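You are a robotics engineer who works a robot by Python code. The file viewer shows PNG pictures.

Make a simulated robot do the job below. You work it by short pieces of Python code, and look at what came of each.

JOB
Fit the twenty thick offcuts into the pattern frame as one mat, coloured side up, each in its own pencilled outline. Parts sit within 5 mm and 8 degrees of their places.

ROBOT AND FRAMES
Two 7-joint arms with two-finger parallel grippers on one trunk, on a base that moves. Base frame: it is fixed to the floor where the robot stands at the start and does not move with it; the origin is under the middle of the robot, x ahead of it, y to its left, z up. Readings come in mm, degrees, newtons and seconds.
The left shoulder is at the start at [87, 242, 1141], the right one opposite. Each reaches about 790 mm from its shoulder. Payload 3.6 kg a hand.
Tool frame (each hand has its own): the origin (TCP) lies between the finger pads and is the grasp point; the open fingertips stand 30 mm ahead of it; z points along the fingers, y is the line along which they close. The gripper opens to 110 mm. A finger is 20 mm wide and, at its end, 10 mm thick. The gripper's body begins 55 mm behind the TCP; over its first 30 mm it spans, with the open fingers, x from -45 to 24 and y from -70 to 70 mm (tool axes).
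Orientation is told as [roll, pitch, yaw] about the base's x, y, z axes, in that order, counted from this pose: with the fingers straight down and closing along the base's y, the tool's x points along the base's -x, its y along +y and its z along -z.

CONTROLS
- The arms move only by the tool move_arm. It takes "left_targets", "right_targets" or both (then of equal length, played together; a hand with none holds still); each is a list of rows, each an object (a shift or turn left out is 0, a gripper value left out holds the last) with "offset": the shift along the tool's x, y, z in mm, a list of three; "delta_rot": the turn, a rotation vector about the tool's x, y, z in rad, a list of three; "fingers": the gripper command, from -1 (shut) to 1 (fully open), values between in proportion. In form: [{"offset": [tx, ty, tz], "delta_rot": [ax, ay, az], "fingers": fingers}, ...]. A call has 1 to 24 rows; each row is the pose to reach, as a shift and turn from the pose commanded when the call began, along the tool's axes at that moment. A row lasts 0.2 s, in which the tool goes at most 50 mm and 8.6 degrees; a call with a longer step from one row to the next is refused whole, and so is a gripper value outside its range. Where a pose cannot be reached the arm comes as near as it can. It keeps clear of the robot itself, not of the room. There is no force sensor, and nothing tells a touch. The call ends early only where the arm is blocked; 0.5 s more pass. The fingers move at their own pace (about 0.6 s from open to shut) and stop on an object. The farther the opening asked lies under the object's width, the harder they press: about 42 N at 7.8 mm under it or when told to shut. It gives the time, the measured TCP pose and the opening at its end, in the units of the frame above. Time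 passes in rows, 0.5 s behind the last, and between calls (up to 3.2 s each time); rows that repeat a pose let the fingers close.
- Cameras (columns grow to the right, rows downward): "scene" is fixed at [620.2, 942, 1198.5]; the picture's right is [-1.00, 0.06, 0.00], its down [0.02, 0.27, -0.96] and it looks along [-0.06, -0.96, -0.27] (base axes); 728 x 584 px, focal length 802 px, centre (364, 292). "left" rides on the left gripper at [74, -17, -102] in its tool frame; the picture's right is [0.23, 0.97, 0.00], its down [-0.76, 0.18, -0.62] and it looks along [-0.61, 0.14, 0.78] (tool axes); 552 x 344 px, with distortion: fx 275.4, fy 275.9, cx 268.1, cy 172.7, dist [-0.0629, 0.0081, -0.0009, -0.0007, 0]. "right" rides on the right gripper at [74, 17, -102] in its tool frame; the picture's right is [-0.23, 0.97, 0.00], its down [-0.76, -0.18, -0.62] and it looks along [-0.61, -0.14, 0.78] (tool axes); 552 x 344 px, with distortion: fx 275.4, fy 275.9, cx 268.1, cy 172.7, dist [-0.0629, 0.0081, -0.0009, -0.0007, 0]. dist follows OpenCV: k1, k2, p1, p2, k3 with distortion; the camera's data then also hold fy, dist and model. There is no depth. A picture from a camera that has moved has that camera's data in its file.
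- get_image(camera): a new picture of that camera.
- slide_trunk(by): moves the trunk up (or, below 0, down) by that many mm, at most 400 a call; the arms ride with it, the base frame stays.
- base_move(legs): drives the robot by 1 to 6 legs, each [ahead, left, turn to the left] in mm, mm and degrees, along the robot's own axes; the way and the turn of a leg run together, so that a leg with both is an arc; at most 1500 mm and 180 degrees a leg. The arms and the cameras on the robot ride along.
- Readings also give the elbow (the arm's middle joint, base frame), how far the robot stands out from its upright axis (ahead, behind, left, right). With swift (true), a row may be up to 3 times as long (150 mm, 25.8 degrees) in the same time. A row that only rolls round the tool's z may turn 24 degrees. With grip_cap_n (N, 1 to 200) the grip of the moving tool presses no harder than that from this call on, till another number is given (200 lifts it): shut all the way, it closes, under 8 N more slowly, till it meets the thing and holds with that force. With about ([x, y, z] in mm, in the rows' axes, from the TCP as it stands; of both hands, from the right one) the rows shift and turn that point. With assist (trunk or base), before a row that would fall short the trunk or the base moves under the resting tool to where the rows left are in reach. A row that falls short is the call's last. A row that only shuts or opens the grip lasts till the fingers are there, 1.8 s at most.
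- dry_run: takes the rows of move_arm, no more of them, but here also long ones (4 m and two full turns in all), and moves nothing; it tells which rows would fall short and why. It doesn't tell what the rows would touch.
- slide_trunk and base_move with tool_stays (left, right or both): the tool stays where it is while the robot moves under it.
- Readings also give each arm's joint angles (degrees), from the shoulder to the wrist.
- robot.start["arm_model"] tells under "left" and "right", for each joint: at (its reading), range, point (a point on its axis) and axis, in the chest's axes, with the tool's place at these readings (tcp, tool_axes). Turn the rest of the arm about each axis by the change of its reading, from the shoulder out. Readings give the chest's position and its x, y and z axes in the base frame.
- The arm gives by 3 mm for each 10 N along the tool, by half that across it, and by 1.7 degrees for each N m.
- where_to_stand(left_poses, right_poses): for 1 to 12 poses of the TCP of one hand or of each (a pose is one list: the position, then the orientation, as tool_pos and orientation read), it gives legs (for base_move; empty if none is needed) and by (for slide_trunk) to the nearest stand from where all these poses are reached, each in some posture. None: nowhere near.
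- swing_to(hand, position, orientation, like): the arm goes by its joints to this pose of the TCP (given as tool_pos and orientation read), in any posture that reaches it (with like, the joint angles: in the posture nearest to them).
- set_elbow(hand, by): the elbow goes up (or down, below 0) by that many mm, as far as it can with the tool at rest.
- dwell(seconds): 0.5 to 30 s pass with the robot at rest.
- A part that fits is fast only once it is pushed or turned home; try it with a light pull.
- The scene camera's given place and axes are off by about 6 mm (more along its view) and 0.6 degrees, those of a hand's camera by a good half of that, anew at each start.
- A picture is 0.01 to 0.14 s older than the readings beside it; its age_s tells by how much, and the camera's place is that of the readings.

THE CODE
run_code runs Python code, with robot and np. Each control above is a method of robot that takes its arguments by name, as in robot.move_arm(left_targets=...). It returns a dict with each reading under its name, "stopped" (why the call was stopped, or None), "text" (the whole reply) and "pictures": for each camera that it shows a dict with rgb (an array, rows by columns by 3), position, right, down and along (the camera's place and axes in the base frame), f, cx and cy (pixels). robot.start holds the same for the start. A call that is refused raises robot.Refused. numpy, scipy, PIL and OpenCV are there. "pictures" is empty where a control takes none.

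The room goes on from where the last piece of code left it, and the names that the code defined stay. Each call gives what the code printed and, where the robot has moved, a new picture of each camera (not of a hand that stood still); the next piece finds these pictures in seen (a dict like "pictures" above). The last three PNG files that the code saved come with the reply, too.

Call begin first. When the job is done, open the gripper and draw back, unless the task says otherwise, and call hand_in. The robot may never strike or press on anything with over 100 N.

Request:
begin()

```text
The code runs in /workdir/runs/start0.
time_s: 0.0
left_tool_pos: [413.9, 187.8, 1150.3]
left_orientation: [-0.1, -0.1, 0.1]
left_gripper_width: 110.2
left_joint angles: [137.4, 44.9, -96.2, 111.9, 163.5, -122.2, 110.2]
left_elbow: [281.1, 442.0, 1283.2]
right_tool_pos: [434.6, -145.5, 1089.6]
right_orientation: [0.0, 0.1, 0.0]
right_gripper_width: 109.9
right_joint angles: [128.8, 38.1, -97.3, 111.5, -102.4, 111.8, -144.1]
right_elbow: [326.5, -411.9, 1261.3]
trunk travel left (down, up): [-258.0, 505.0]
robot x, y, heading: [2.9, 3.4, -0.1]
stands out: [493.0, 278.0, 506.0, 475.0]
chest position: [68.0, -1.0, 1144.5]
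chest axes: [[0.9821, 0.0, -0.1886], [0.0, 1.0, 0.0], [0.1886, 0.0, 0.9821]]
at 0 s; pictures: scene, right, left
```

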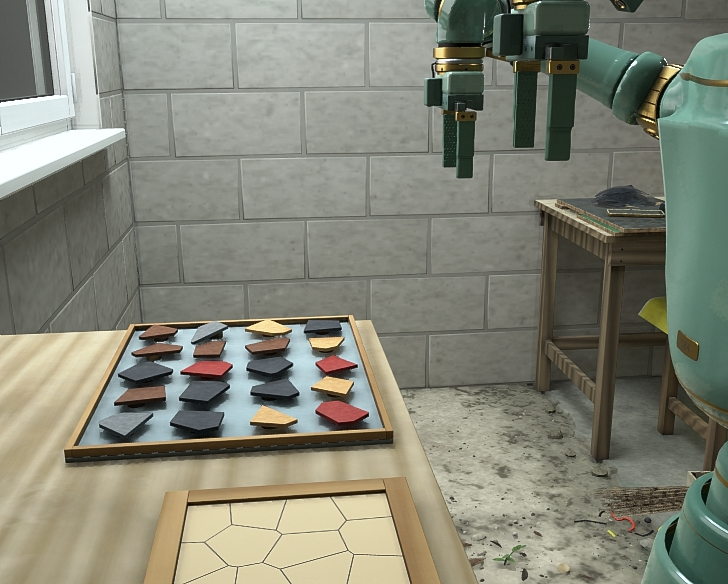

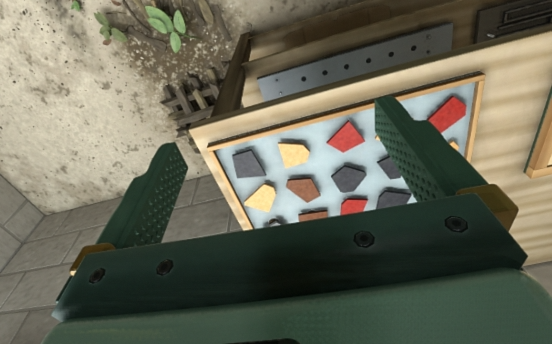

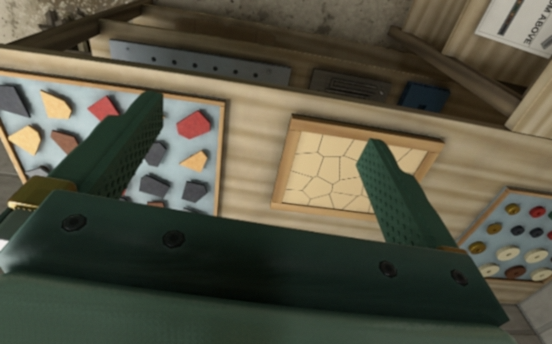

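```python
import cv2, json, time
from PIL import Image
s=robot.start
for k,v in s.items():
    if k=='pictures':
        for c,p in v.items():
            print(c,{kk:(vv if kk!='rgb' else vv.shape) for kk,vv in p.items()})
    else: print(k,v)
im=s['pictures']['scene']['rgb']
Image.fromarray(im[290:584,40:480]).resize((1320,882),Image.LANCZOS).save('a.png')
```

```text
stopped None
text time_s: 0.0
left_tool_pos: [413.9, 187.8, 1150.3]
left_orientation: [-0.1, -0.1, 0.1]
left_gripper_width: 110.2
left_joint angles: [137.4, 44.9, -96.2, 111.9, 163.5, -122.2, 110.2]
left_elbow: [281.1, 442.0, 1283.2]
right_tool_pos: [434.6, -145.5, 1089.6]
right_orientation: [0.0, 0.1, 0.0]
right_gripper_width: 109.9
right_joint angles: [128.8, 38.1, -97.3, 111.5, -102.4, 111.8, -144.1]
right_elbow: [326.5, -411.9, 1261.3]
trunk travel left (down, up): [-258.0, 505.0]
robot x, y, heading: [2.9, 3.4, -0.1]
stands out: [493.0, 278.0, 506.0, 475.0]
chest position: [68.0, -1.0, 1144.5]
chest axes: [[0.9821, 0.0, -0.1886], [0.0, 1.0, 0.0], [0.1886, 0.0, 0.9821]]
time_s 0.0
left_tool_pos [413.9, 187.8, 1150.3]
left_orientation [-0.1, -0.1, 0.1]
left_gripper_width 110.2
left_joint angles [137.4, 44.9, -96.2, 111.9, 163.5, -122.2, 110.2]
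left_elbow [281.1, 442.0, 1283.2]
right_tool_pos [434.6, -145.5, 1089.6]
right_orientation [0.0, 0.1, 0.0]
right_gripper_width 109.9
right_joint angles [128.8, 38.1, -97.3, 111.5, -102.4, 111.8, -144.1]
right_elbow [326.5, -411.9, 1261.3]
trunk travel left (down, up) [-258.0, 505.0]
robot x, y, heading [2.9, 3.4, -0.1]
stands out [493.0, 278.0, 506.0, 475.0]
chest position [68.0, -1.0, 1144.5]
chest axes [[0.9821, 0.0, -0.1886], [0.0, 1.0, 0.0], [0.1886, 0.0, 0.9821]]
scene {'position': array([ 620.2,  942. , 1198.5]), 'right': array([-0.9984,  0.0574,  0.    ]), 'down': array([ 0.0155,  0.2689, -0.963 ]), 'along': array([-0.0553, -0.9615, -0.2693]), 'f': 802.3, 'cx': 364.0, 'cy': 292.0, 'age_s': 0.025, 'rgb': (584, 728, 3)}
right {'position': array([ 360.6, -128.7, 1194.6]), 'right': array([ 2.263e-01,  9.740e-01, -8.000e-04]), 'down': array([ 0.7621, -0.1766,  0.623 ]), 'along': array([ 0.6067, -0.1416, -0.7822]), 'f': 275.4, 'cx': 268.1, 'cy': 172.7, 'fy': 275.9, 'dist': array([-0.0629,  0.0081, -0.0009, -0.0007,  0.    ]), 'model': 'radial', 'age_s': 0.016, 'rgb': (344, 552, 3)}
left {'position': array([ 339.2,  173.2, 1252.1]), 'right': array([-0.2277,  0.9737, -0.0013]), 'down': array([0.7612, 0.1788, 0.6234]), 'along': array([ 0.6073,  0.141 , -0.7819]), 'f': 275.4, 'cx': 268.1, 'cy': 172.7, 'fy': 275.9, 'dist': array([-0.0629,  0.0081, -0.0009, -0.0007,  0.    ]), 'model': 'radial', 'age_s': 0.024, 'rgb': (344, 552, 3)}
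arm_model {'left': {'at': [137.42, 44.85, -96.2, 111.86, 163.55, -122.17, 110.22], 'range': [[-66.0, 170.0], [-23.0, 147.0], [-147.0, 147.0], [2.0, 144.0], [-164.0, 164.0], [-164.0, 164.0], [-172.0, 172.0]], 'point': [[19.3, 173.7, 0.2], [19.3, 241.7, 0.2], [64.2, 307.7, 49.1], [185.0, 441.2, 176.1], [234.9, 368.1, 215.0], [300.6, 188.6, 257.6], [311.0, 188.6, 203.5]], 'axis': [[0.0, -1.0, 0.0], [-0.7367, 0.0, 0.6762], [-0.4794, -0.7053, -0.5223], [0.6809, 0.0766, -0.7284], [-0.3354, 0.9167, -0.2171], [-0.8929, 0.2987, 0.3369], [-0.1894, 0.0007, 0.9819]], 'slides': [False, False, False, False, False, False, False], 'tcp': [336.6, 188.5, 71.0], 'tool_axes': [[-0.9819, -0.0011, -0.1894], [-0.0009, 1.0, -0.0009], [0.1894, -0.0007, -0.9819]]}, 'right': {'at': [128.81, 38.11, -97.27, 111.53, -102.36, 111.78, -144.12], 'range': [[-66.0, 170.0], [-23.0, 147.0], [-147.0, 147.0], [2.0, 144.0], [-164.0, 164.0], [-164.0, 164.0], [-172.0, 172.0]], 'point': [[19.3, -173.7, 0.2], [19.3, -241.7, 0.2], [76.7, -299.5, 46.4], [226.7, -411.5, 162.5], [276.3, -332.1, 186.7], [333.5, -145.6, 203.2], [343.9, -145.6, 149.2]], 'axis': [[0.0, -1.0, 0.0], [0.6272, 0.0, -0.7788], [0.6128, -0.6172, 0.4935], [-0.5613, 0.0996, 0.8216], [0.2925, 0.9525, 0.0844], [-0.4045, 0.7014, -0.5869], [0.1882, -0.0002, -0.9821]], 'slides': [False, False, False, False, False, False, False], 'tcp': [369.3, -145.6, 16.6], 'tool_axes': [[-0.9821, -0.0004, -0.1882], [-0.0003, 1.0, -0.0002], [0.1882, -0.0002, -0.9821]]}}
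at 0 s; pictures: a.png
```

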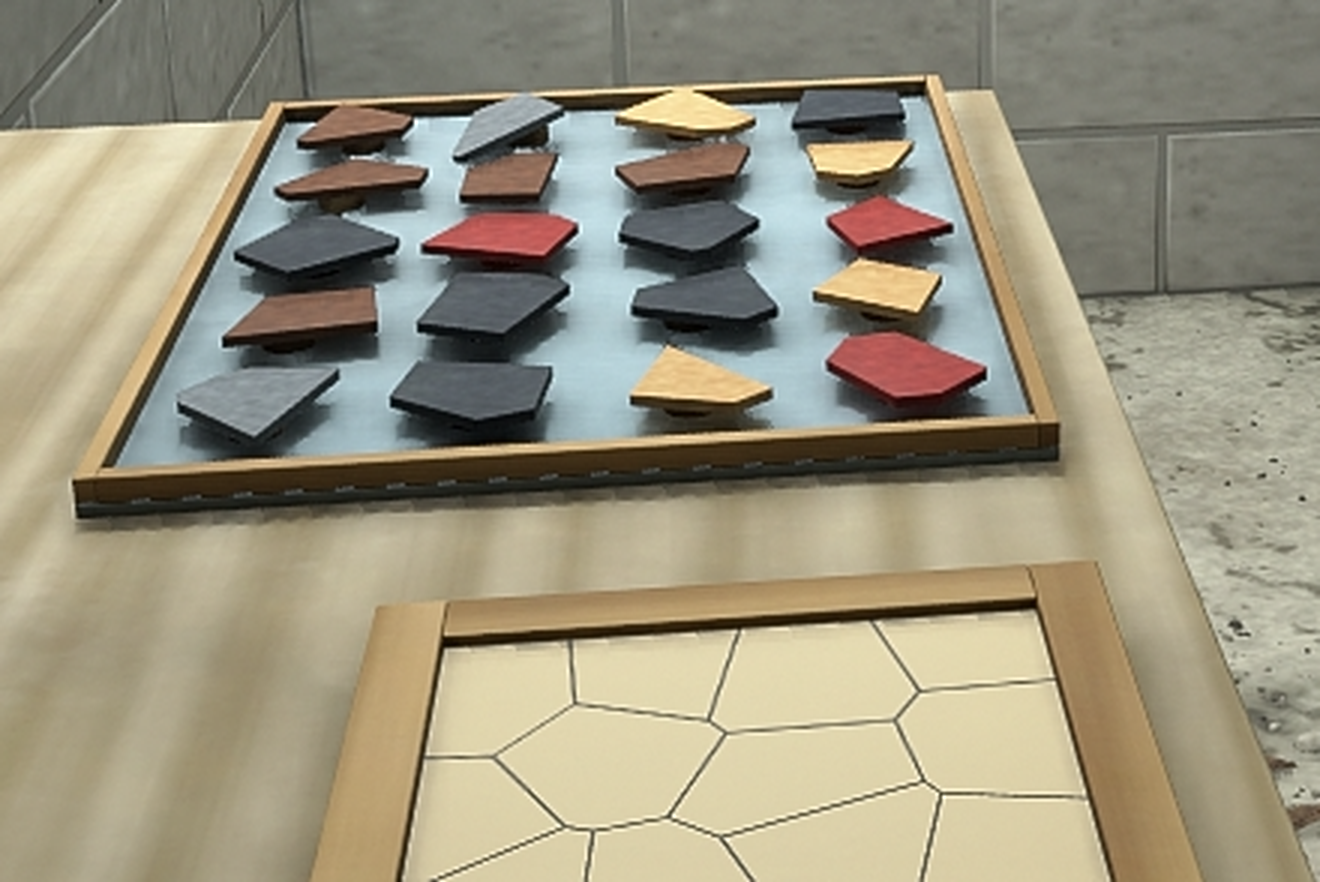

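```python
from scipy.spatial.transform import Rotation as Rot
R0=np.diag([-1.,1,-1])
def rpy2R(o): return Rot.from_euler('xyz',o,degrees=True).as_matrix()@R0
def R2rpy(R): return Rot.from_matrix(R@R0.T).as_euler('xyz',degrees=True)
def Kd(p):
    K=np.array([[p['f'],0,p['cx']],[0,p.get('fy',p['f']),p['cy']],[0,0,1.]])
    return K,np.array(p.get('dist',np.zeros(5)),float)
def camR(p):
    M=np.stack([p['right'],p['down'],p['along']],1); U,S,Vt=np.linalg.svd(M); return U@Vt
def rays(p,uv):
    K,d=Kd(p); uv=np.array(uv,float).reshape(-1,1,2)
    n=cv2.undistortPointsIter(uv,K,d,None,None,(cv2.TERM_CRITERIA_COUNT|cv2.TERM_CRITERIA_EPS,50,1e-10)).reshape(-1,2)
    r=np.c_[n,np.ones(len(n))]@camR(p).T
    return r/np.linalg.norm(r,axis=1,keepdims=True)
def onz(p,uv,z):
    r=rays(p,uv); o=np.array(p['position']); return o+r*((z-o[2])/r[:,2])[:,None]
def proj(p,X):
    K,d=Kd(p); X=np.array(X,float).reshape(-1,3); c=(X-p['position'])@camR(p)
    x=c[:,0]/c[:,2]; y=c[:,1]/c[:,2]; r2=x*x+y*y
    k=1+d[0]*r2+d[1]*r2*r2
    xd=x*k+2*d[2]*x*y+d[3]*(r2+2*x*x); yd=y*k+d[2]*(r2+2*y*y)+2*d[3]*x*y
    return np.c_[K[0,0]*xd+K[0,2],K[1,1]*yd+K[1,2]]
def tri(obs):
    A=np.zeros((3,3));b=np.zeros(3)
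    for p,uv in obs:
        r=rays(p,uv)[0]; M=np.eye(3)-np.outer(r,r); A+=M; b+=M@p['position']
    X=np.linalg.solve(A,b)
    return X,[np.round(proj(p,X)[0]-uv,1) for p,uv in obs]
P=s['pictures']
def up(im,k=2.5,name='a.png',box=None):
    if box: im=im[box[1]:box[3],box[0]:box[2]]
    Image.fromarray(im).resize((int(im.shape[1]*k),int(im.shape[0]*k)),Image.LANCZOS).save(name)
up(P['left']['rgb'],2.5,'l.png'); up(P['right']['rgb'],2.5,'r.png')
print(tri([(P['scene'],(393,431)),(P['left'],(229,100)),(P['right'],(484,74))]))
print(tri([(P['scene'],(352,315)),(P['right'],(208,146))]))
print(tri([(P['scene'],(406,477)),(P['left'],(292,115))]))
print(tri([(P['scene'],(166,492)),(P['left'],(271,207))]))
```

```text
(array([544.97163358, 146.86952666, 815.81335025]), [array([-1.9,  2.4]), array([-3.5,  1.4]), array([ 4.3, -4. ])])
(array([ 571.5995996 , -277.18957949,  821.03706806]), [array([-1.5, -1. ]), array([-0. , -1.8])])
(array([540.40630891, 261.13456311, 824.82359512]), [array([0.9, 0.4]), array([-0.3,  0.5])])
(array([762.52951768, 278.12396552, 826.1750893 ]), [array([0.1, 0.1]), array([-0. ,  0.1])])
at 0 s; pictures: l.png, r.png
```

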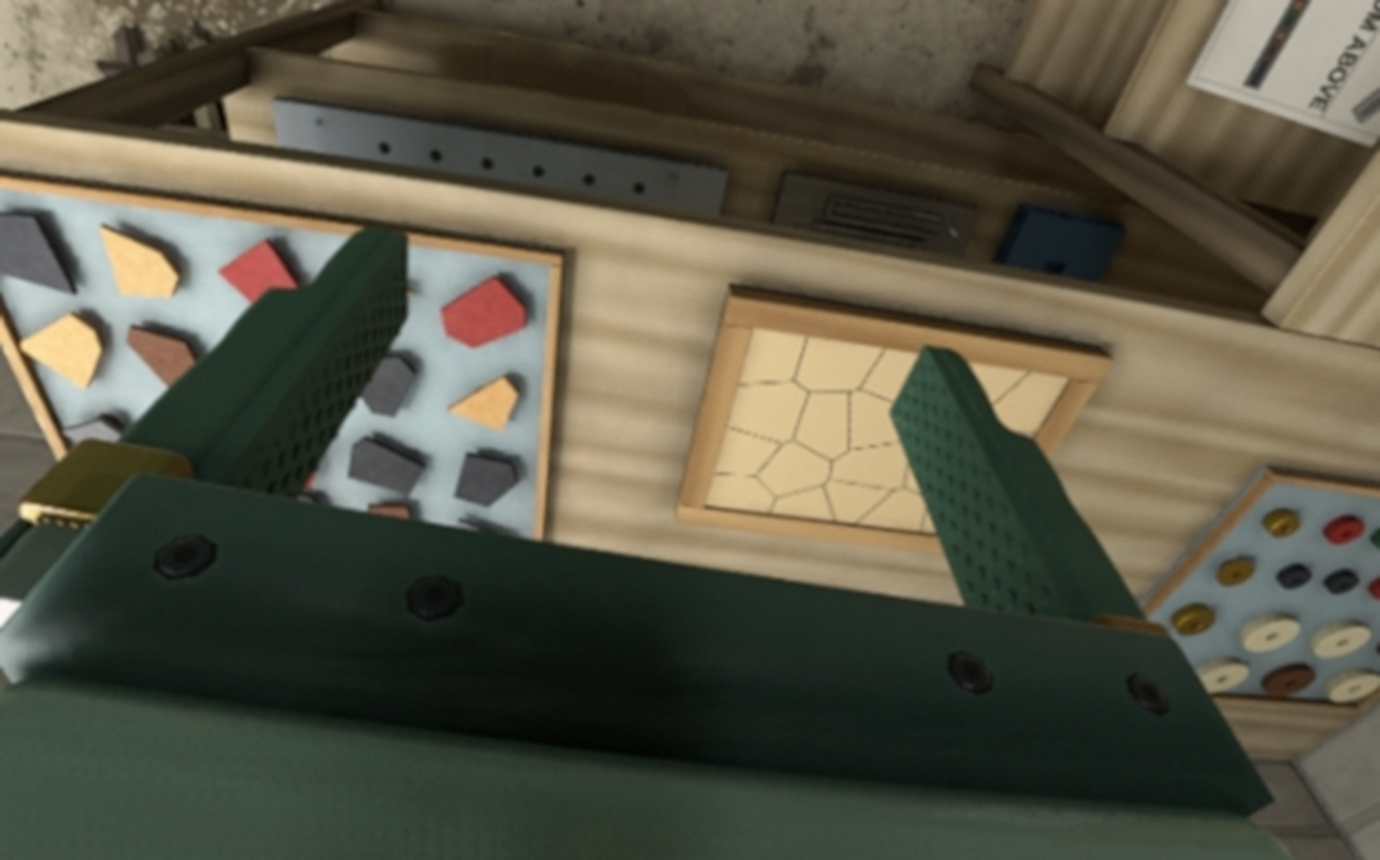

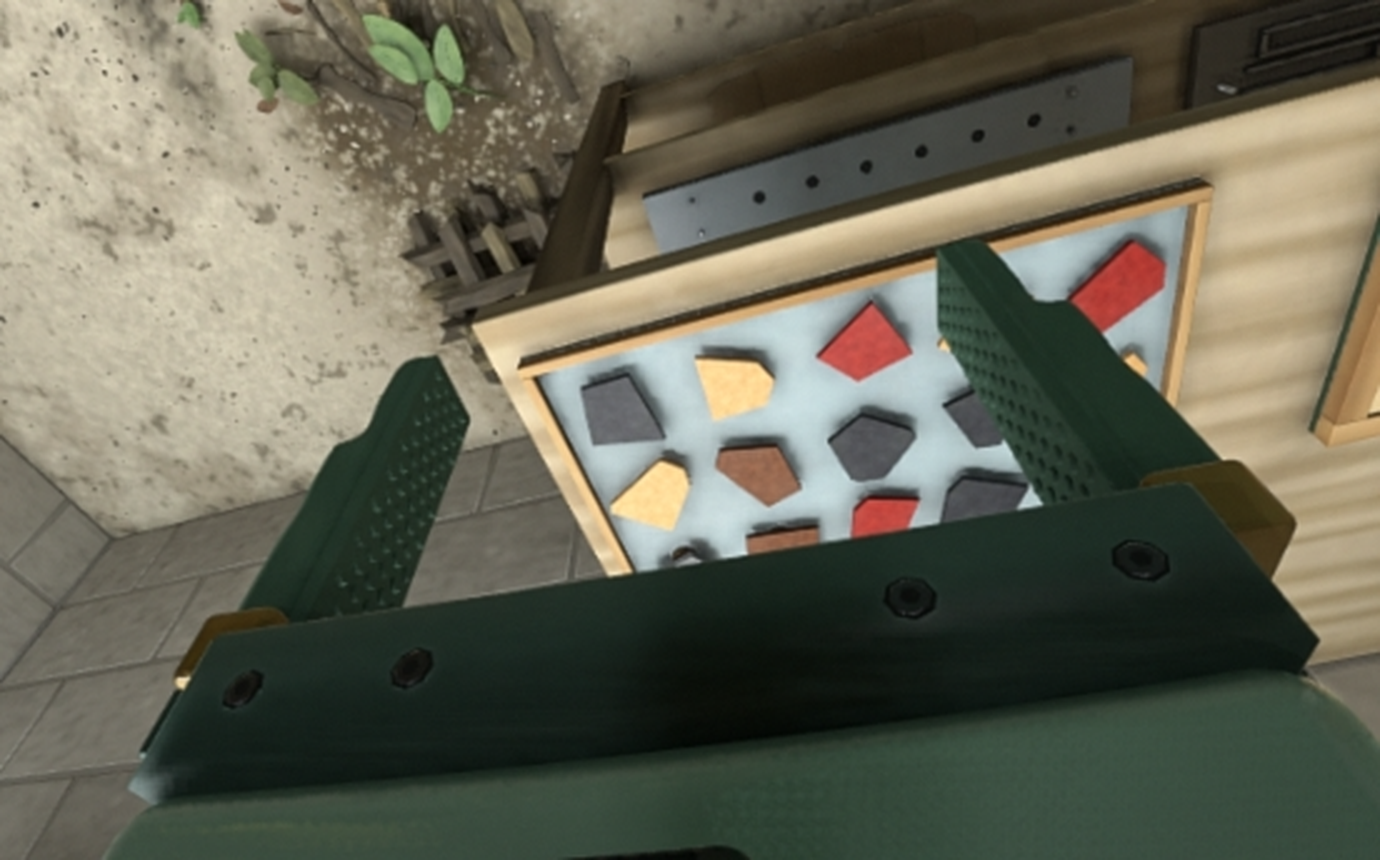

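```python
last=dict(s)
def upd(r):
    for k,v in r.items():
        if k!='pictures': last[k]=v
    return r
def pose(h): return np.array(last[h+'_tool_pos'],float), rpy2R(last[h+'_orientation'])
def mkrows(p0,Ra,wps,step=45,astep=8.0):
    rows=[];pc,Rc=p0,Ra
    for wp in wps:
        p1,R1=np.array(wp[0],float),wp[1]
        st=wp[2] if len(wp)>2 and wp[2] else step
        rv=Rot.from_matrix(Rc.T@R1).as_rotvec()
        n=int(max(1,np.ceil(np.linalg.norm(p1-pc)/st),np.ceil(np.degrees(np.linalg.norm(rv))/astep)))
        for i in range(1,n+1):
            p=pc+(p1-pc)*i/n; R=Rc@Rot.from_rotvec(rv*i/n).as_matrix()
            rows.append((p,R))
        pc,Rc=p1,R1
    return rows
def rel(p0,Ra,rows,f=None):
    out=[]
    for p,R in rows:
        d={'offset':[float(x) for x in Ra.T@(p-p0)],'delta_rot':[float(x) for x in Rot.from_matrix(Ra.T@R).as_rotvec()]}
        if f is not None: d['fingers']=float(f)
        out.append(d)
    return out
def dry(h,p,o):
    p0,Ra=pose(h); R=rpy2R(o) if np.ndim(o)==1 else o
    r=robot.dry_run(**{h+'_targets':rel(p0,Ra,[(np.array(p,float),R)])})
    return r['text']
for h,p in [('right',[880,-230,840]),('right',[880,100,840]),('left',[880,100,840]),('left',[740,520,840])]:
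    print(h,p,dry(h,p,[0,0,0]))
print(robot.where_to_stand(right_poses=[[880,-230,840,0,0,0],[880,100,840,0,0,0],[590,-230,840,0,0,0],[590,100,840,0,0,0]])['text'])
print(robot.where_to_stand(left_poses=[[880,-230,840,0,0,0],[880,100,840,0,0,0],[590,-230,840,0,0,0],[590,100,840,0,0,0],[740,520,840,0,0,0],[570,520,840,0,0,0]])['text'])
print(onz(P['scene'],[(65,449),(130,324),(392,431),(353,315)],822))
print(onz(P['left'],[(292,115),(444,141),(271,207)],825))
```

```text
right [880, -230, 840] right hand would fall short: row 1 (row 1: joint 7 at its end (1 is at the shoulder); short by 298.0 mm and 0.0 degrees; no clear posture reaches the last pose from here; it does with the base 200.0 mm ahead and 0.0 to the left and the trunk moved by -150.0; with assist the robot looks for a place from which the rows are in reach)
right [880, 100, 840] right hand would fall short: row 1 (row 1: joint 7 at its end (1 is at the shoulder); short by 315.0 mm and 0.0 degrees; no clear posture reaches the last pose from here; it does with the base 300.0 mm ahead and 0.0 to the left and the trunk moved by -150.0; with assist the robot looks for a place from which the rows are in reach)
left [880, 100, 840] left hand would fall short: row 1 (row 1: the arm is stretched; short by 242.0 mm and 0.0 degrees; no clear posture reaches the last pose from here; it does with the base 200.0 mm ahead and 0.0 to the left and the trunk moved by -150.0; with assist the robot looks for a place from which the rows are in reach)
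left [740, 520, 840] left hand would fall short: row 1 (row 1: the arm is stretched; short by 140.0 mm and 0.0 degrees; no clear posture reaches the last pose from here; it does with the base 71.0 mm ahead and 71.0 to the left and the trunk moved by -150.0; with assist the robot looks for a place from which the rows are in reach)
legs: [[150.0, 75.0, 0.0], [0.0, 0.0, 30.0]]
by: -200.0
legs: [[225.0, 0.0, 0.0], [0.0, 0.0, -60.0]]
by: 100.0
[[ 883.22627149  176.917017    822.        ]
 [ 909.56375598 -241.68516475  822.        ]
 [ 544.71667795  154.02112734  822.        ]
 [ 568.01649742 -268.32296387  822.        ]]
[[539.38732402 261.29738302 825.        ]
 [522.8548848  552.11049097 825.        ]
 [763.46074386 278.42263721 825.        ]]
at 0 s; pictures: scene
```

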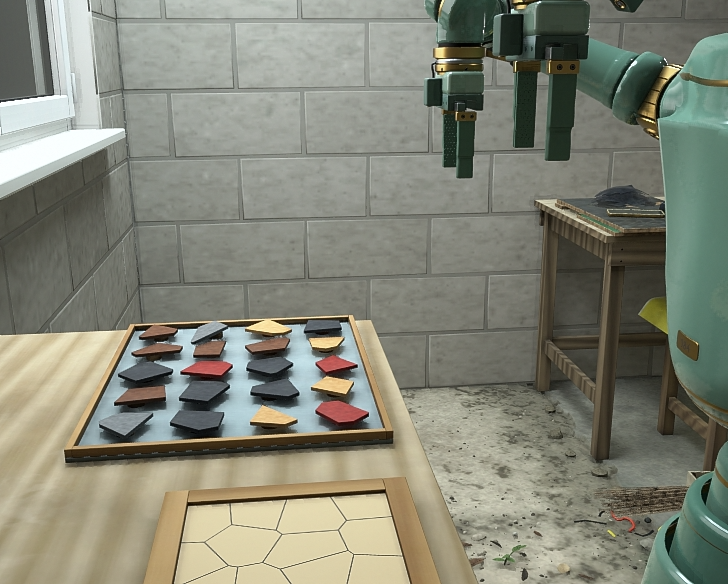

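```python
print(onz(P['left'],[(477,33),(548,57),(507,126),(552,138),(552,66)],805))
def go(h,wps,f=None,step=45,hold=0,**kw):
    # wps: list of (pos, R or rpy[, step])
    wps=[(w[0],rpy2R(w[1]) if np.ndim(w[1])==1 else w[1])+tuple(w[2:]) for w in wps]
    p0,Ra=cmd.get(h) or pose(h)
    rows=mkrows(p0,Ra,wps,step)
    rows+= [rows[-1]]*hold
    while rows:
        ch,rows=rows[:24],rows[24:]
        r=upd(robot.move_arm(**{h+'_targets':rel(p0,Ra,ch,f)},**kw))
        pm,Rm=pose(h)
        e=np.linalg.norm(pm-ch[-1][0]); ea=np.degrees(Rot.from_matrix(Rm.T@ch[-1][1]).magnitude())
        if r['stopped'] or e>4 or ea>2:
            print('!!',h,'stopped',r['stopped'],'err',round(e,1),round(ea,1)); print(r['text'][:300]); cmd[h]=None
            r['bad']=True
            return r
        p0,Ra=ch[-1]; cmd[h]=None
    r['bad']=False
    return r
cmd={}
print(dry('left',[330,480,1100],[0,20,80]))
print(dry('left',[300,520,1100],[0,0,70]))
print(dry('left',[300,520,1100],[0,0,40]))
```

```text
[[346.98239275 503.96472585 805.        ]
 [345.04619411 647.46233233 805.        ]
 [471.52344156 672.76801136 805.        ]
 [470.15638181 789.07366155 805.        ]
 [355.05260887 666.77706647 805.        ]]
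left hand would fall short: row 1 (row 1: joint 5 at its end (1 is at the shoulder); short by 245.0 mm and 65.0 degrees; another posture of the arm reaches the last pose; with assist the robot looks for a place from which the rows are in reach)
left hand would fall short: row 1 (row 1: joint 1, 5 at its end (1 is at the shoulder); short by 178.0 mm and 35.0 degrees; another posture of the arm reaches the last pose; with assist the robot looks for a place from which the rows are in reach)
left hand would fall short: row 1 (row 1: joint 1, 5 at its end (1 is at the shoulder); short by 188.0 mm and 21.0 degrees; another posture of the arm reaches the last pose; with assist the robot looks for a place from which the rows are in reach)
at 0 s; pictures: scene
```

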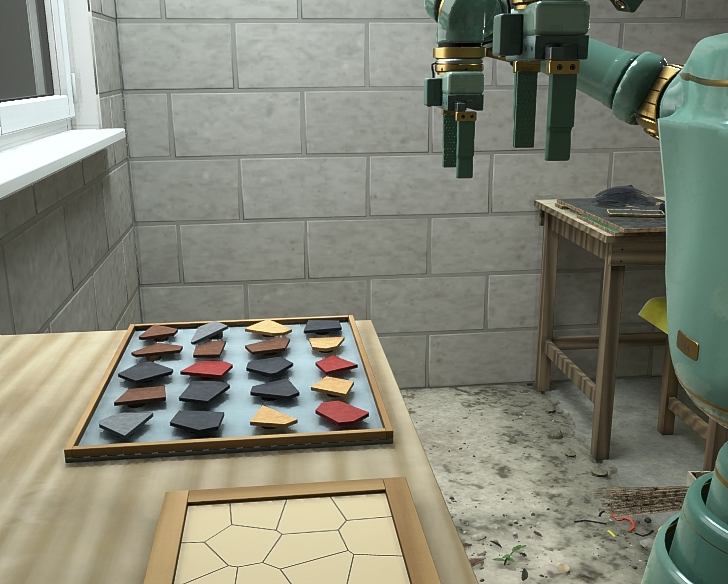

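```python
from scipy.optimize import least_squares
AM=s['arm_model']
def fk_chest(h,q,full=False):
    m=AM[h]; R=np.eye(3); t=np.zeros(3); pts=[]; axs=[]
    for i in range(7):
        a=np.array(m['axis'][i]);a=a/np.linalg.norm(a); p=np.array(m['point'][i])
        pts.append(R@p+t); axs.append(R@a)
        Ri=Rot.from_rotvec(a*np.radians(q[i]-m['at'][i])).as_matrix()
        t=R@(p-Ri@p)+t; R=R@Ri
    T=np.array(m['tool_axes']).T
    if full: return R@np.array(m['tcp'])+t,R@T,np.array(pts),np.array(axs)
    return R@np.array(m['tcp'])+t,R@T
def chest(): return np.array(last['chest position']),np.array(last['chest axes']).T
def fk(h,q,ch=None):
    c,C=ch or chest(); p,R,pts,ax=fk_chest(h,q,True); return C@p+c,C@R,pts@C.T+c
def ik(h,p,R,q0,ch=None,w=0.0,iters=100):
    c,C=ch or chest(); pt=C.T@(np.array(p,float)-c); Rt=C.T@R
    rg=np.array(AM[h]['range']); q=np.array(q0,float); mid=rg.mean(1); half=(rg[:,1]-rg[:,0])/2
    for it in range(iters):
        pp,RR,pts,ax=fk_chest(h,q,True)
        e=np.r_[pt-pp,200*Rot.from_matrix(Rt@RR.T).as_rotvec()]
        J=np.r_[np.cross(ax,pp-pts).T,200*ax.T]
        Jp=J.T@np.linalg.inv(J@J.T+25*np.eye(6))
        dq=Jp@e
        if w and it<iters-15:
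            g=-w*((q-mid)/half)**5
            dq+=(np.eye(7)-Jp@J)@g
        n=np.abs(dq).max()
        if n>0.3: dq*=0.3/n
        q=np.clip(q+np.degrees(dq),rg[:,0]+1,rg[:,1]-1)
        if np.linalg.norm(e)<0.05 and not w: break
    pp,RR=fk_chest(h,q); e=np.linalg.norm(np.r_[pt-pp,200*Rot.from_matrix(Rt@RR.T).as_rotvec()])
    return q,e
print(fk('left',s['left_joint angles']))
rng=np.random.default_rng(0)
def sols(h,p,o,n=20,ch=None):
    R=rpy2R(o) if np.ndim(o)==1 else o
    rg=np.array(AM[h]['range']); out=[]
    for i in range(n):
        q,e=ik(h,p,R,rng.uniform(rg[:,0],rg[:,1]),ch,w=0.3)
        if e<1 and not any(np.abs(q-x).max()<15 for x in out): out.append(q)
    return out
for h,p,o in [('left',[300,520,1050],[0,0,70]),('left',[500,200,900],[0,0,0]),('right',[500,-200,900],[0,0,0])]:
    print(h,p,o)
    for q in sols(h,p,o): print(np.round(q),np.round(fk(h,q)[2][3]))
```

```text
(array([ 412.03176316,  187.84787143, 1150.56008944]), array([[-1.00004456e+00, -6.85583627e-04,  1.37718240e-03],
       [-7.31539143e-04,  1.00000057e+00, -9.99985750e-05],
       [-1.37787941e-03, -1.14197963e-04, -1.00004446e+00]]), array([[  86.99225   ,  172.7       , 1141.05644   ],
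       [  86.99225   ,  240.7       , 1141.05644   ],
       [ 140.27860005,  306.75790836, 1180.56005036],
       [ 282.81042293,  440.41079041, 1282.38465058],
       [ 339.17350858,  367.32138107, 1311.16542072],
       [ 411.76368315,  187.83386108, 1340.60945592],
       [ 411.80477207,  187.86691616, 1285.51643015]]))
left [300, 520, 1050] [0, 0, 70]
[  46.  124.  -39.  117.  -93.   94. -135.] [  14.  509. 1285.]
[ 119.   -5.   85.  117.  -76. -106.   -9.] [ 384.  243. 1242.]
[ -63.   75.   97.  117. -142.  146. -156.] [  34.  549. 1129.]
[ -61.   75.   95.  117.  156. -148.  142.] [  35.  549. 1127.]
[ 49. 122. -40. 117. 143. -97. 104.] [  12.  515. 1273.]
[116.  -5.  82. 117.  37. 111. 101.] [ 388.  245. 1227.]
left [500, 200, 900] [0, 0, 0]
[ 110.   41. -112.  103. -112.   87. -145.] [ 338.  426. 1171.]
[-57. 145.  50. 103. 123. -72.  78.] [ 342.  402. 1224.]
[  94.   44.  -90.  103.  117. -104.   93.] [ 332.  434. 1112.]
right [500, -200, 900] [0, 0, 0]
[  94.   43.  -90.  103.  117. -104.   93.] [ 333. -435. 1112.]
[-57. 145.  50. 103. 123. -72.  79.] [ 343. -403. 1224.]
[ 110.   41. -112.  103. -112.   87. -145.] [ 339. -427. 1171.]
at 0 s; pictures: none, as the robot has not moved
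```

```python
for p,o in [([430,350,1080],[0,0,60]),([430,300,1080],[0,0,70]),([420,400,1050],[0,0,70])]:
    print(p,o,dry('left',p,o))
    for q in sols('left',p,o): print(np.round(q),np.round(fk('left',q)[2][3]))
```

```text
[430, 350, 1080] [0, 0, 60] every row is in reach
[-11. 124.  27. 112. 149. -96. 123.] [ 180.  491. 1306.]
[ 137.   69. -108.  112.  150. -124.  146.] [ 204.  522. 1214.]
[ 131.   70. -102.  113. -119.  127. -121.] [ 207.  523. 1205.]
[ -11.  124.   28.  112.  -89.   96. -115.] [ 180.  492. 1304.]
[430, 300, 1080] [0, 0, 70] every row is in reach
[-14. 130.  32. 115. 150. -91. 138.] [ 201.  468. 1324.]
[-18. 127.  38. 115. -88.  95. -95.] [ 205.  478. 1308.]
[ 130.   63. -100.  115. -114.  123. -100.] [ 235.  507. 1216.]
[420, 400, 1050] [0, 0, 70] every row is in reach
[ 124.   78.  -98.  113. -125.  128. -120.] [ 175.  540. 1175.]
[ -4. 121.  14. 113. 144. -92. 124.] [ 156.  506. 1293.]
[ 128.   78. -102.  113.  146. -126.  150.] [ 174.  539. 1179.]
[  -4.  120.   14.  113.  -91.   92. -110.] [ 156.  507. 1291.]
at 0 s; pictures: scene
```

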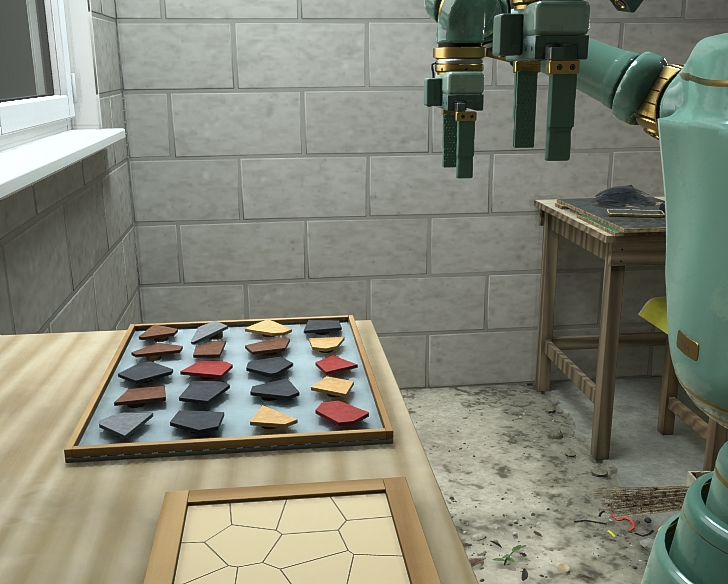

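```python
r=go('left',[([420,400,1080],[0,0,75])])
print(r['text'])
up(r['pictures']['left']['rgb'][::-1,::-1],2.5,'l.png')
```

```text
time_s: 3.0
left_tool_pos: [418.9, 401.1, 1081.5]
left_orientation: [0.3, -0.1, 74.9]
left_gripper_width: 110.2
left_joint angles: [147.1, 74.8, -118.9, 110.6, 151.0, -126.5, 154.2]
left_elbow: [172.1, 535.0, 1207.9]
right_tool_pos: [434.6, -145.8, 1089.9]
right_orientation: [0.0, 0.1, 0.0]
right_gripper_width: 109.9
right_joint angles: [128.9, 38.1, -97.3, 111.5, -102.3, 111.8, -144.2]
right_elbow: [323.3, -409.8, 1260.9]
left joints allow a turn about the tool's z of: [350.0, -20.0]
trunk travel left (down, up): [-258.0, 505.0]
robot x, y, heading: [2.9, 3.4, -0.1]
stands out: [493.0, 278.0, 606.0, 476.0]
chest position: [68.0, -0.9, 1144.5]
chest axes: [[0.9821, 0.0, -0.1886], [0.0, 1.0, -0.0001], [0.1886, 0.0001, 0.9821]]
Traceback (most recent call last):
  File "code7", line 4, in <module>
    up(r['pictures']['left']['rgb'][::-1,::-1],2.5,'l.png')
       ~~~~~~~~~~~~~^^^^^^^^
KeyError: 'left'
at 3 s; pictures: scene, left
```

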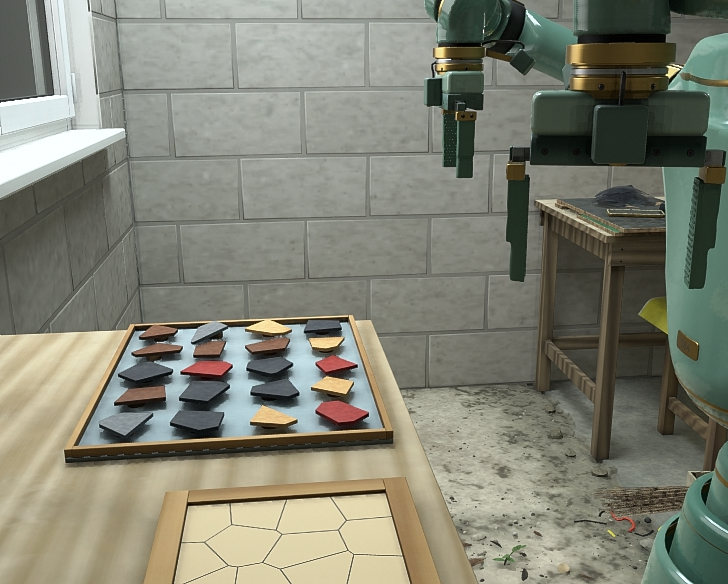

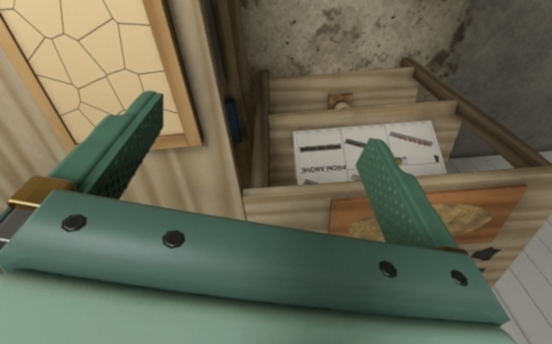

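```python
def snap(c): 
    r=robot.get_image(camera=c); upd(r); return r['pictures'][c]
p=seen['left']
up(p['rgb'][::-1,::-1],6,'l.png',(90,140,290,240))
print(onz(p,[(243,189),(552,166)],805))
```

```text
[[ 473.38308165  663.92030211  805.        ]
 [-100.35477358  632.38386944  805.        ]]
at 3 s; pictures: l.png
```

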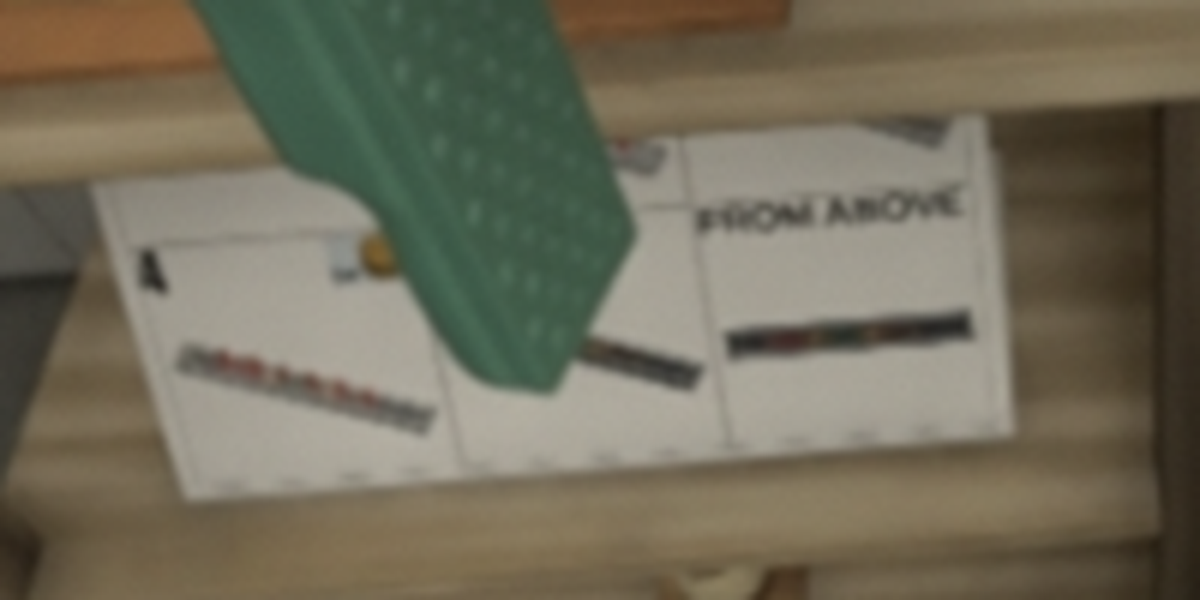

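```python
r=go('left',[([430,300,1080],[0,0,0]),([420,200,1060],[0,0,-90]),([420,150,1060],[25,0,-90])][:2])
print(r['text'])
print(dry('left',[420,200,1060],Rot.from_euler('x',25,degrees=True).as_matrix()@rpy2R([0,0,-90])))
```

```text
time_s: 7.7
left_tool_pos: [420.9, 200.4, 1057.5]
left_orientation: [-0.2, 0.0, -90.2]
left_gripper_width: 110.2
left_joint angles: [113.0, 49.5, -83.0, 119.8, 148.6, -124.4, 25.4]
left_elbow: [304.3, 459.0, 1193.2]
right_tool_pos: [434.7, -145.9, 1089.8]
right_orientation: [0.0, 0.1, 0.0]
right_gripper_width: 109.9
right_joint angles: [128.9, 38.1, -97.3, 111.5, -102.3, 111.8, -144.2]
right_elbow: [323.3, -409.8, 1260.9]
left joints allow a turn about the tool's z of: [220.0, -190.0]
trunk travel left (down, up): [-258.0, 505.0]
robot x, y, heading: [2.9, 3.4, -0.1]
stands out: [493.0, 278.0, 525.0, 476.0]
chest position: [68.1, -1.1, 1144.5]
chest axes: [[0.982, 0.0, -0.1887], [0.0, 1.0, 0.0001], [0.1887, -0.0001, 0.982]]
every row is in reach
at 8 s; pictures: scene, left
```

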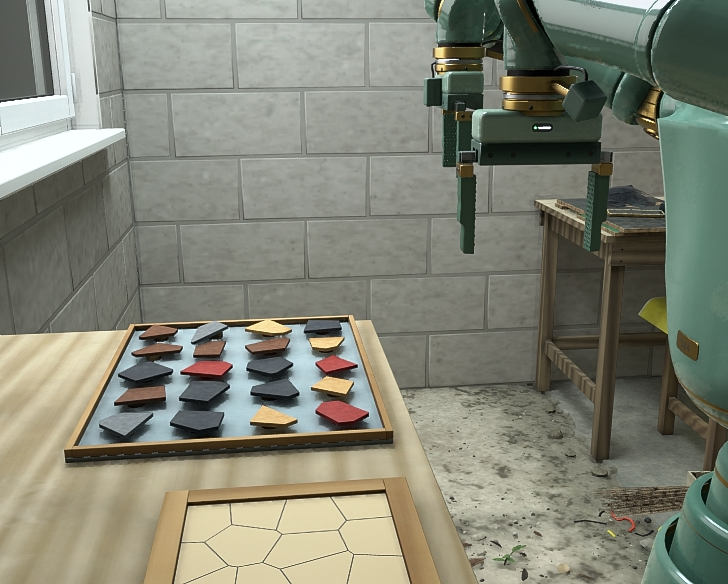

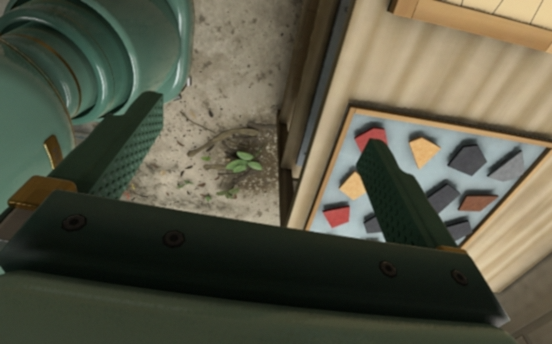

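```python
p=seen['left']
for z in (0,100,200,300): print(z,np.round(onz(p,[(193,10),(192,50),(191,80),(278,110),(280,160)],z)).tolist())
print(np.round(onz(p,[(357,0),(287,228)],805)))
print(np.round(onz(s['pictures']['scene'],[(372,320),(468,584)],805)))
up(p['rgb'],2.5,'l.png')
```

```text
0 [[161.0, 67.0, 0.0], [167.0, -79.0, 0.0], [171.0, -204.0, 0.0], [568.0, -258.0, 0.0], [647.0, -528.0, 0.0]]
100 [[182.0, 85.0, 100.0], [188.0, -49.0, 100.0], [191.0, -163.0, 100.0], [554.0, -212.0, 100.0], [626.0, -459.0, 100.0]]
200 [[203.0, 103.0, 200.0], [208.0, -18.0, 200.0], [211.0, -122.0, 200.0], [540.0, -166.0, 200.0], [605.0, -390.0, 200.0]]
300 [[224.0, 121.0, 300.0], [228.0, 12.0, 300.0], [231.0, -81.0, 300.0], [526.0, -120.0, 300.0], [584.0, -321.0, 300.0]]
[[ 508.  263.  805.]
 [ 532. -127.  805.]]
[[ 536. -294.  805.]
 [ 507.  398.  805.]]
at 8 s; pictures: l.png
```

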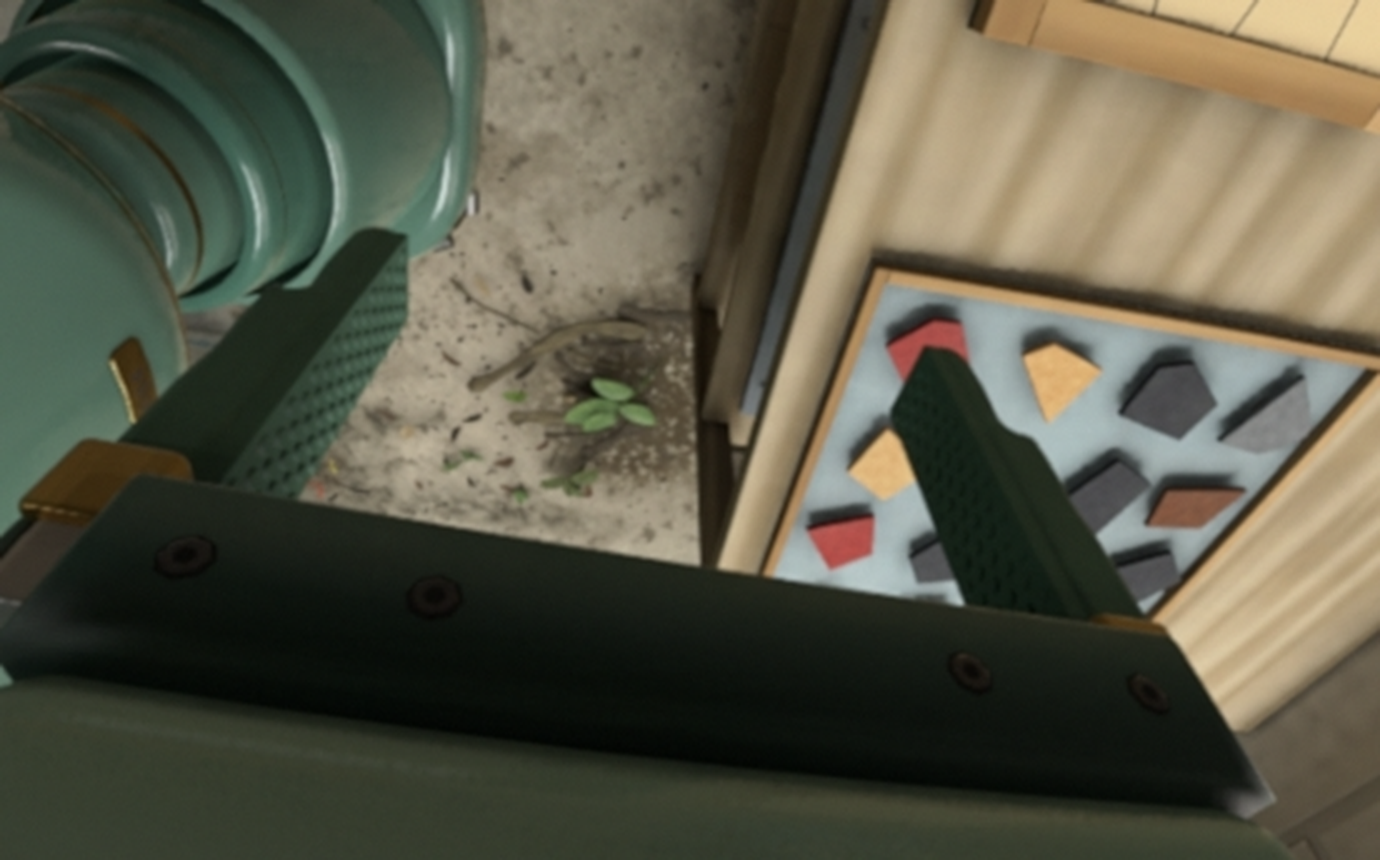

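```python
r=go('left',[([420,250,1060],[0,0,0])])
r=upd(robot.base_move(legs=[[210,0,0]]))
print(r['text'])
```

```text
time_s: 13.6
left_tool_pos: [627.6, 247.2, 1060.9]
left_orientation: [0.0, -0.4, 0.3]
left_gripper_width: 110.2
left_joint angles: [131.0, 57.4, -103.6, 120.8, 146.2, -112.3, 98.9]
left_elbow: [466.2, 490.4, 1230.0]
right_tool_pos: [643.6, -146.2, 1090.8]
right_orientation: [0.0, 0.1, -0.1]
right_gripper_width: 109.9
right_joint angles: [128.9, 38.1, -97.3, 111.5, -102.3, 111.8, -144.2]
right_elbow: [527.3, -411.3, 1260.2]
trunk travel left (down, up): [-258.0, 505.0]
robot x, y, heading: [210.6, 0.2, -0.2]
stands out: [493.0, 304.0, 557.0, 476.0]
chest position: [276.3, 0.7, 1144.3]
chest axes: [[0.982, -0.0015, -0.189], [0.0015, 1.0, -0.0001], [0.189, -0.0002, 0.982]]
at 14 s; pictures: scene, right, left
```

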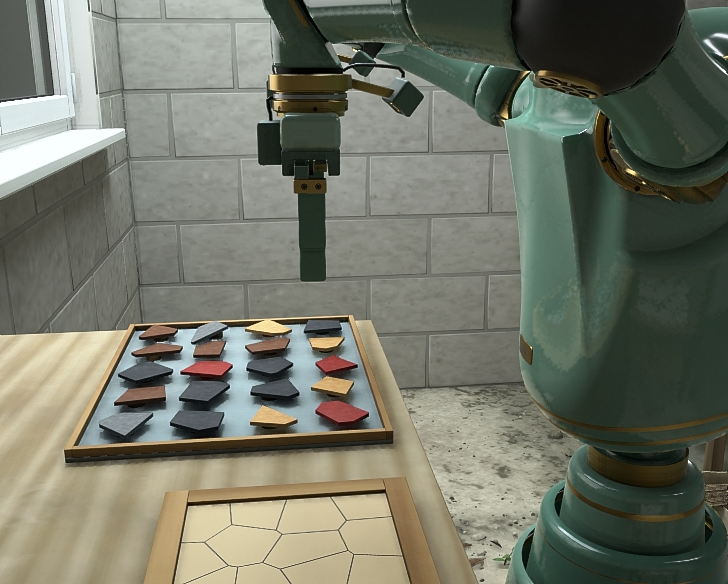

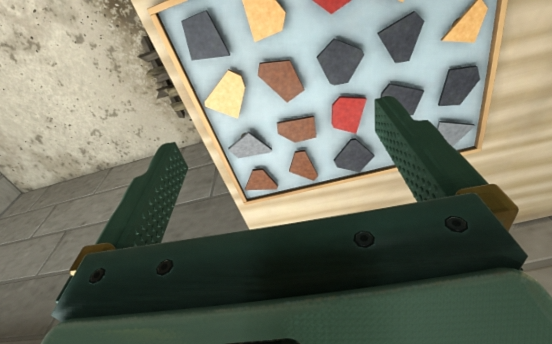

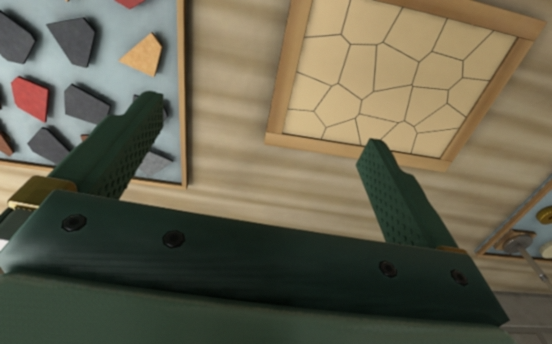

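```python
print(dry('right',[600,-120,900],[0,0,0]))
r=go('right',[([600,-120,900],[0,0,0])])
r=go('left',[([610,400,920],[0,0,0])])
print(r['text'])
pr=snap('right'); pl=snap('left')
up(pr['rgb'][::-1,::-1],2.5,'r.png'); up(pl['rgb'][::-1,::-1],2.5,'l.png')
```

```text
every row is in reach
!! left stopped None err 4.5 0.4
time_s: 16.7
left_tool_pos: [607.2, 397.6, 922.6]
left_orientation: [-0.3, -0.3, 0.1]
left_gripper_width: 110.2
left_joint angles: [111.1, 83.4, -106.6, 120.3, 119.0, -100.6, 68.1]
left_elbow: [359.7, 549.0, 1143.5]
right_tool_pos: [599.3, -120.0, 901.8]
right_orientation: [0.0, 0.1, -0.1]
right_gri
time_s: 16.7
left_tool_pos: [607.2, 397.6, 922.6]
left_orientation: [-0.3, -0.3, 0.1]
left_gripper_width: 110.2
left_joint angles: [111.1, 83.4, -106.6, 120.3, 119.0, -100.6, 68.1]
left_elbow: [359.7, 549.0, 1143.5]
right_tool_pos: [599.3, -120.0, 901.8]
right_orientation: [0.0, 0.1, -0.1]
right_gripper_width: 109.9
right_joint angles: [106.1, 35.3, -105.8, 124.6, -121.1, 92.0, -118.3]
right_elbow: [565.5, -399.0, 1157.9]
left joints allow a turn about the tool's z of: [240.0, -100.0]
trunk travel left (down, up): [-258.0, 505.0]
robot x, y, heading: [210.4, 0.2, -0.2]
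stands out: [454.0, 304.0, 615.0, 467.0]
chest position: [275.7, -0.8, 1144.6]
chest axes: [[0.9821, -0.0015, -0.1885], [0.0015, 1.0, 0.0002], [0.1885, -0.0005, 0.9821]]
at 17 s; pictures: scene, right, left, r.png, l.png
```

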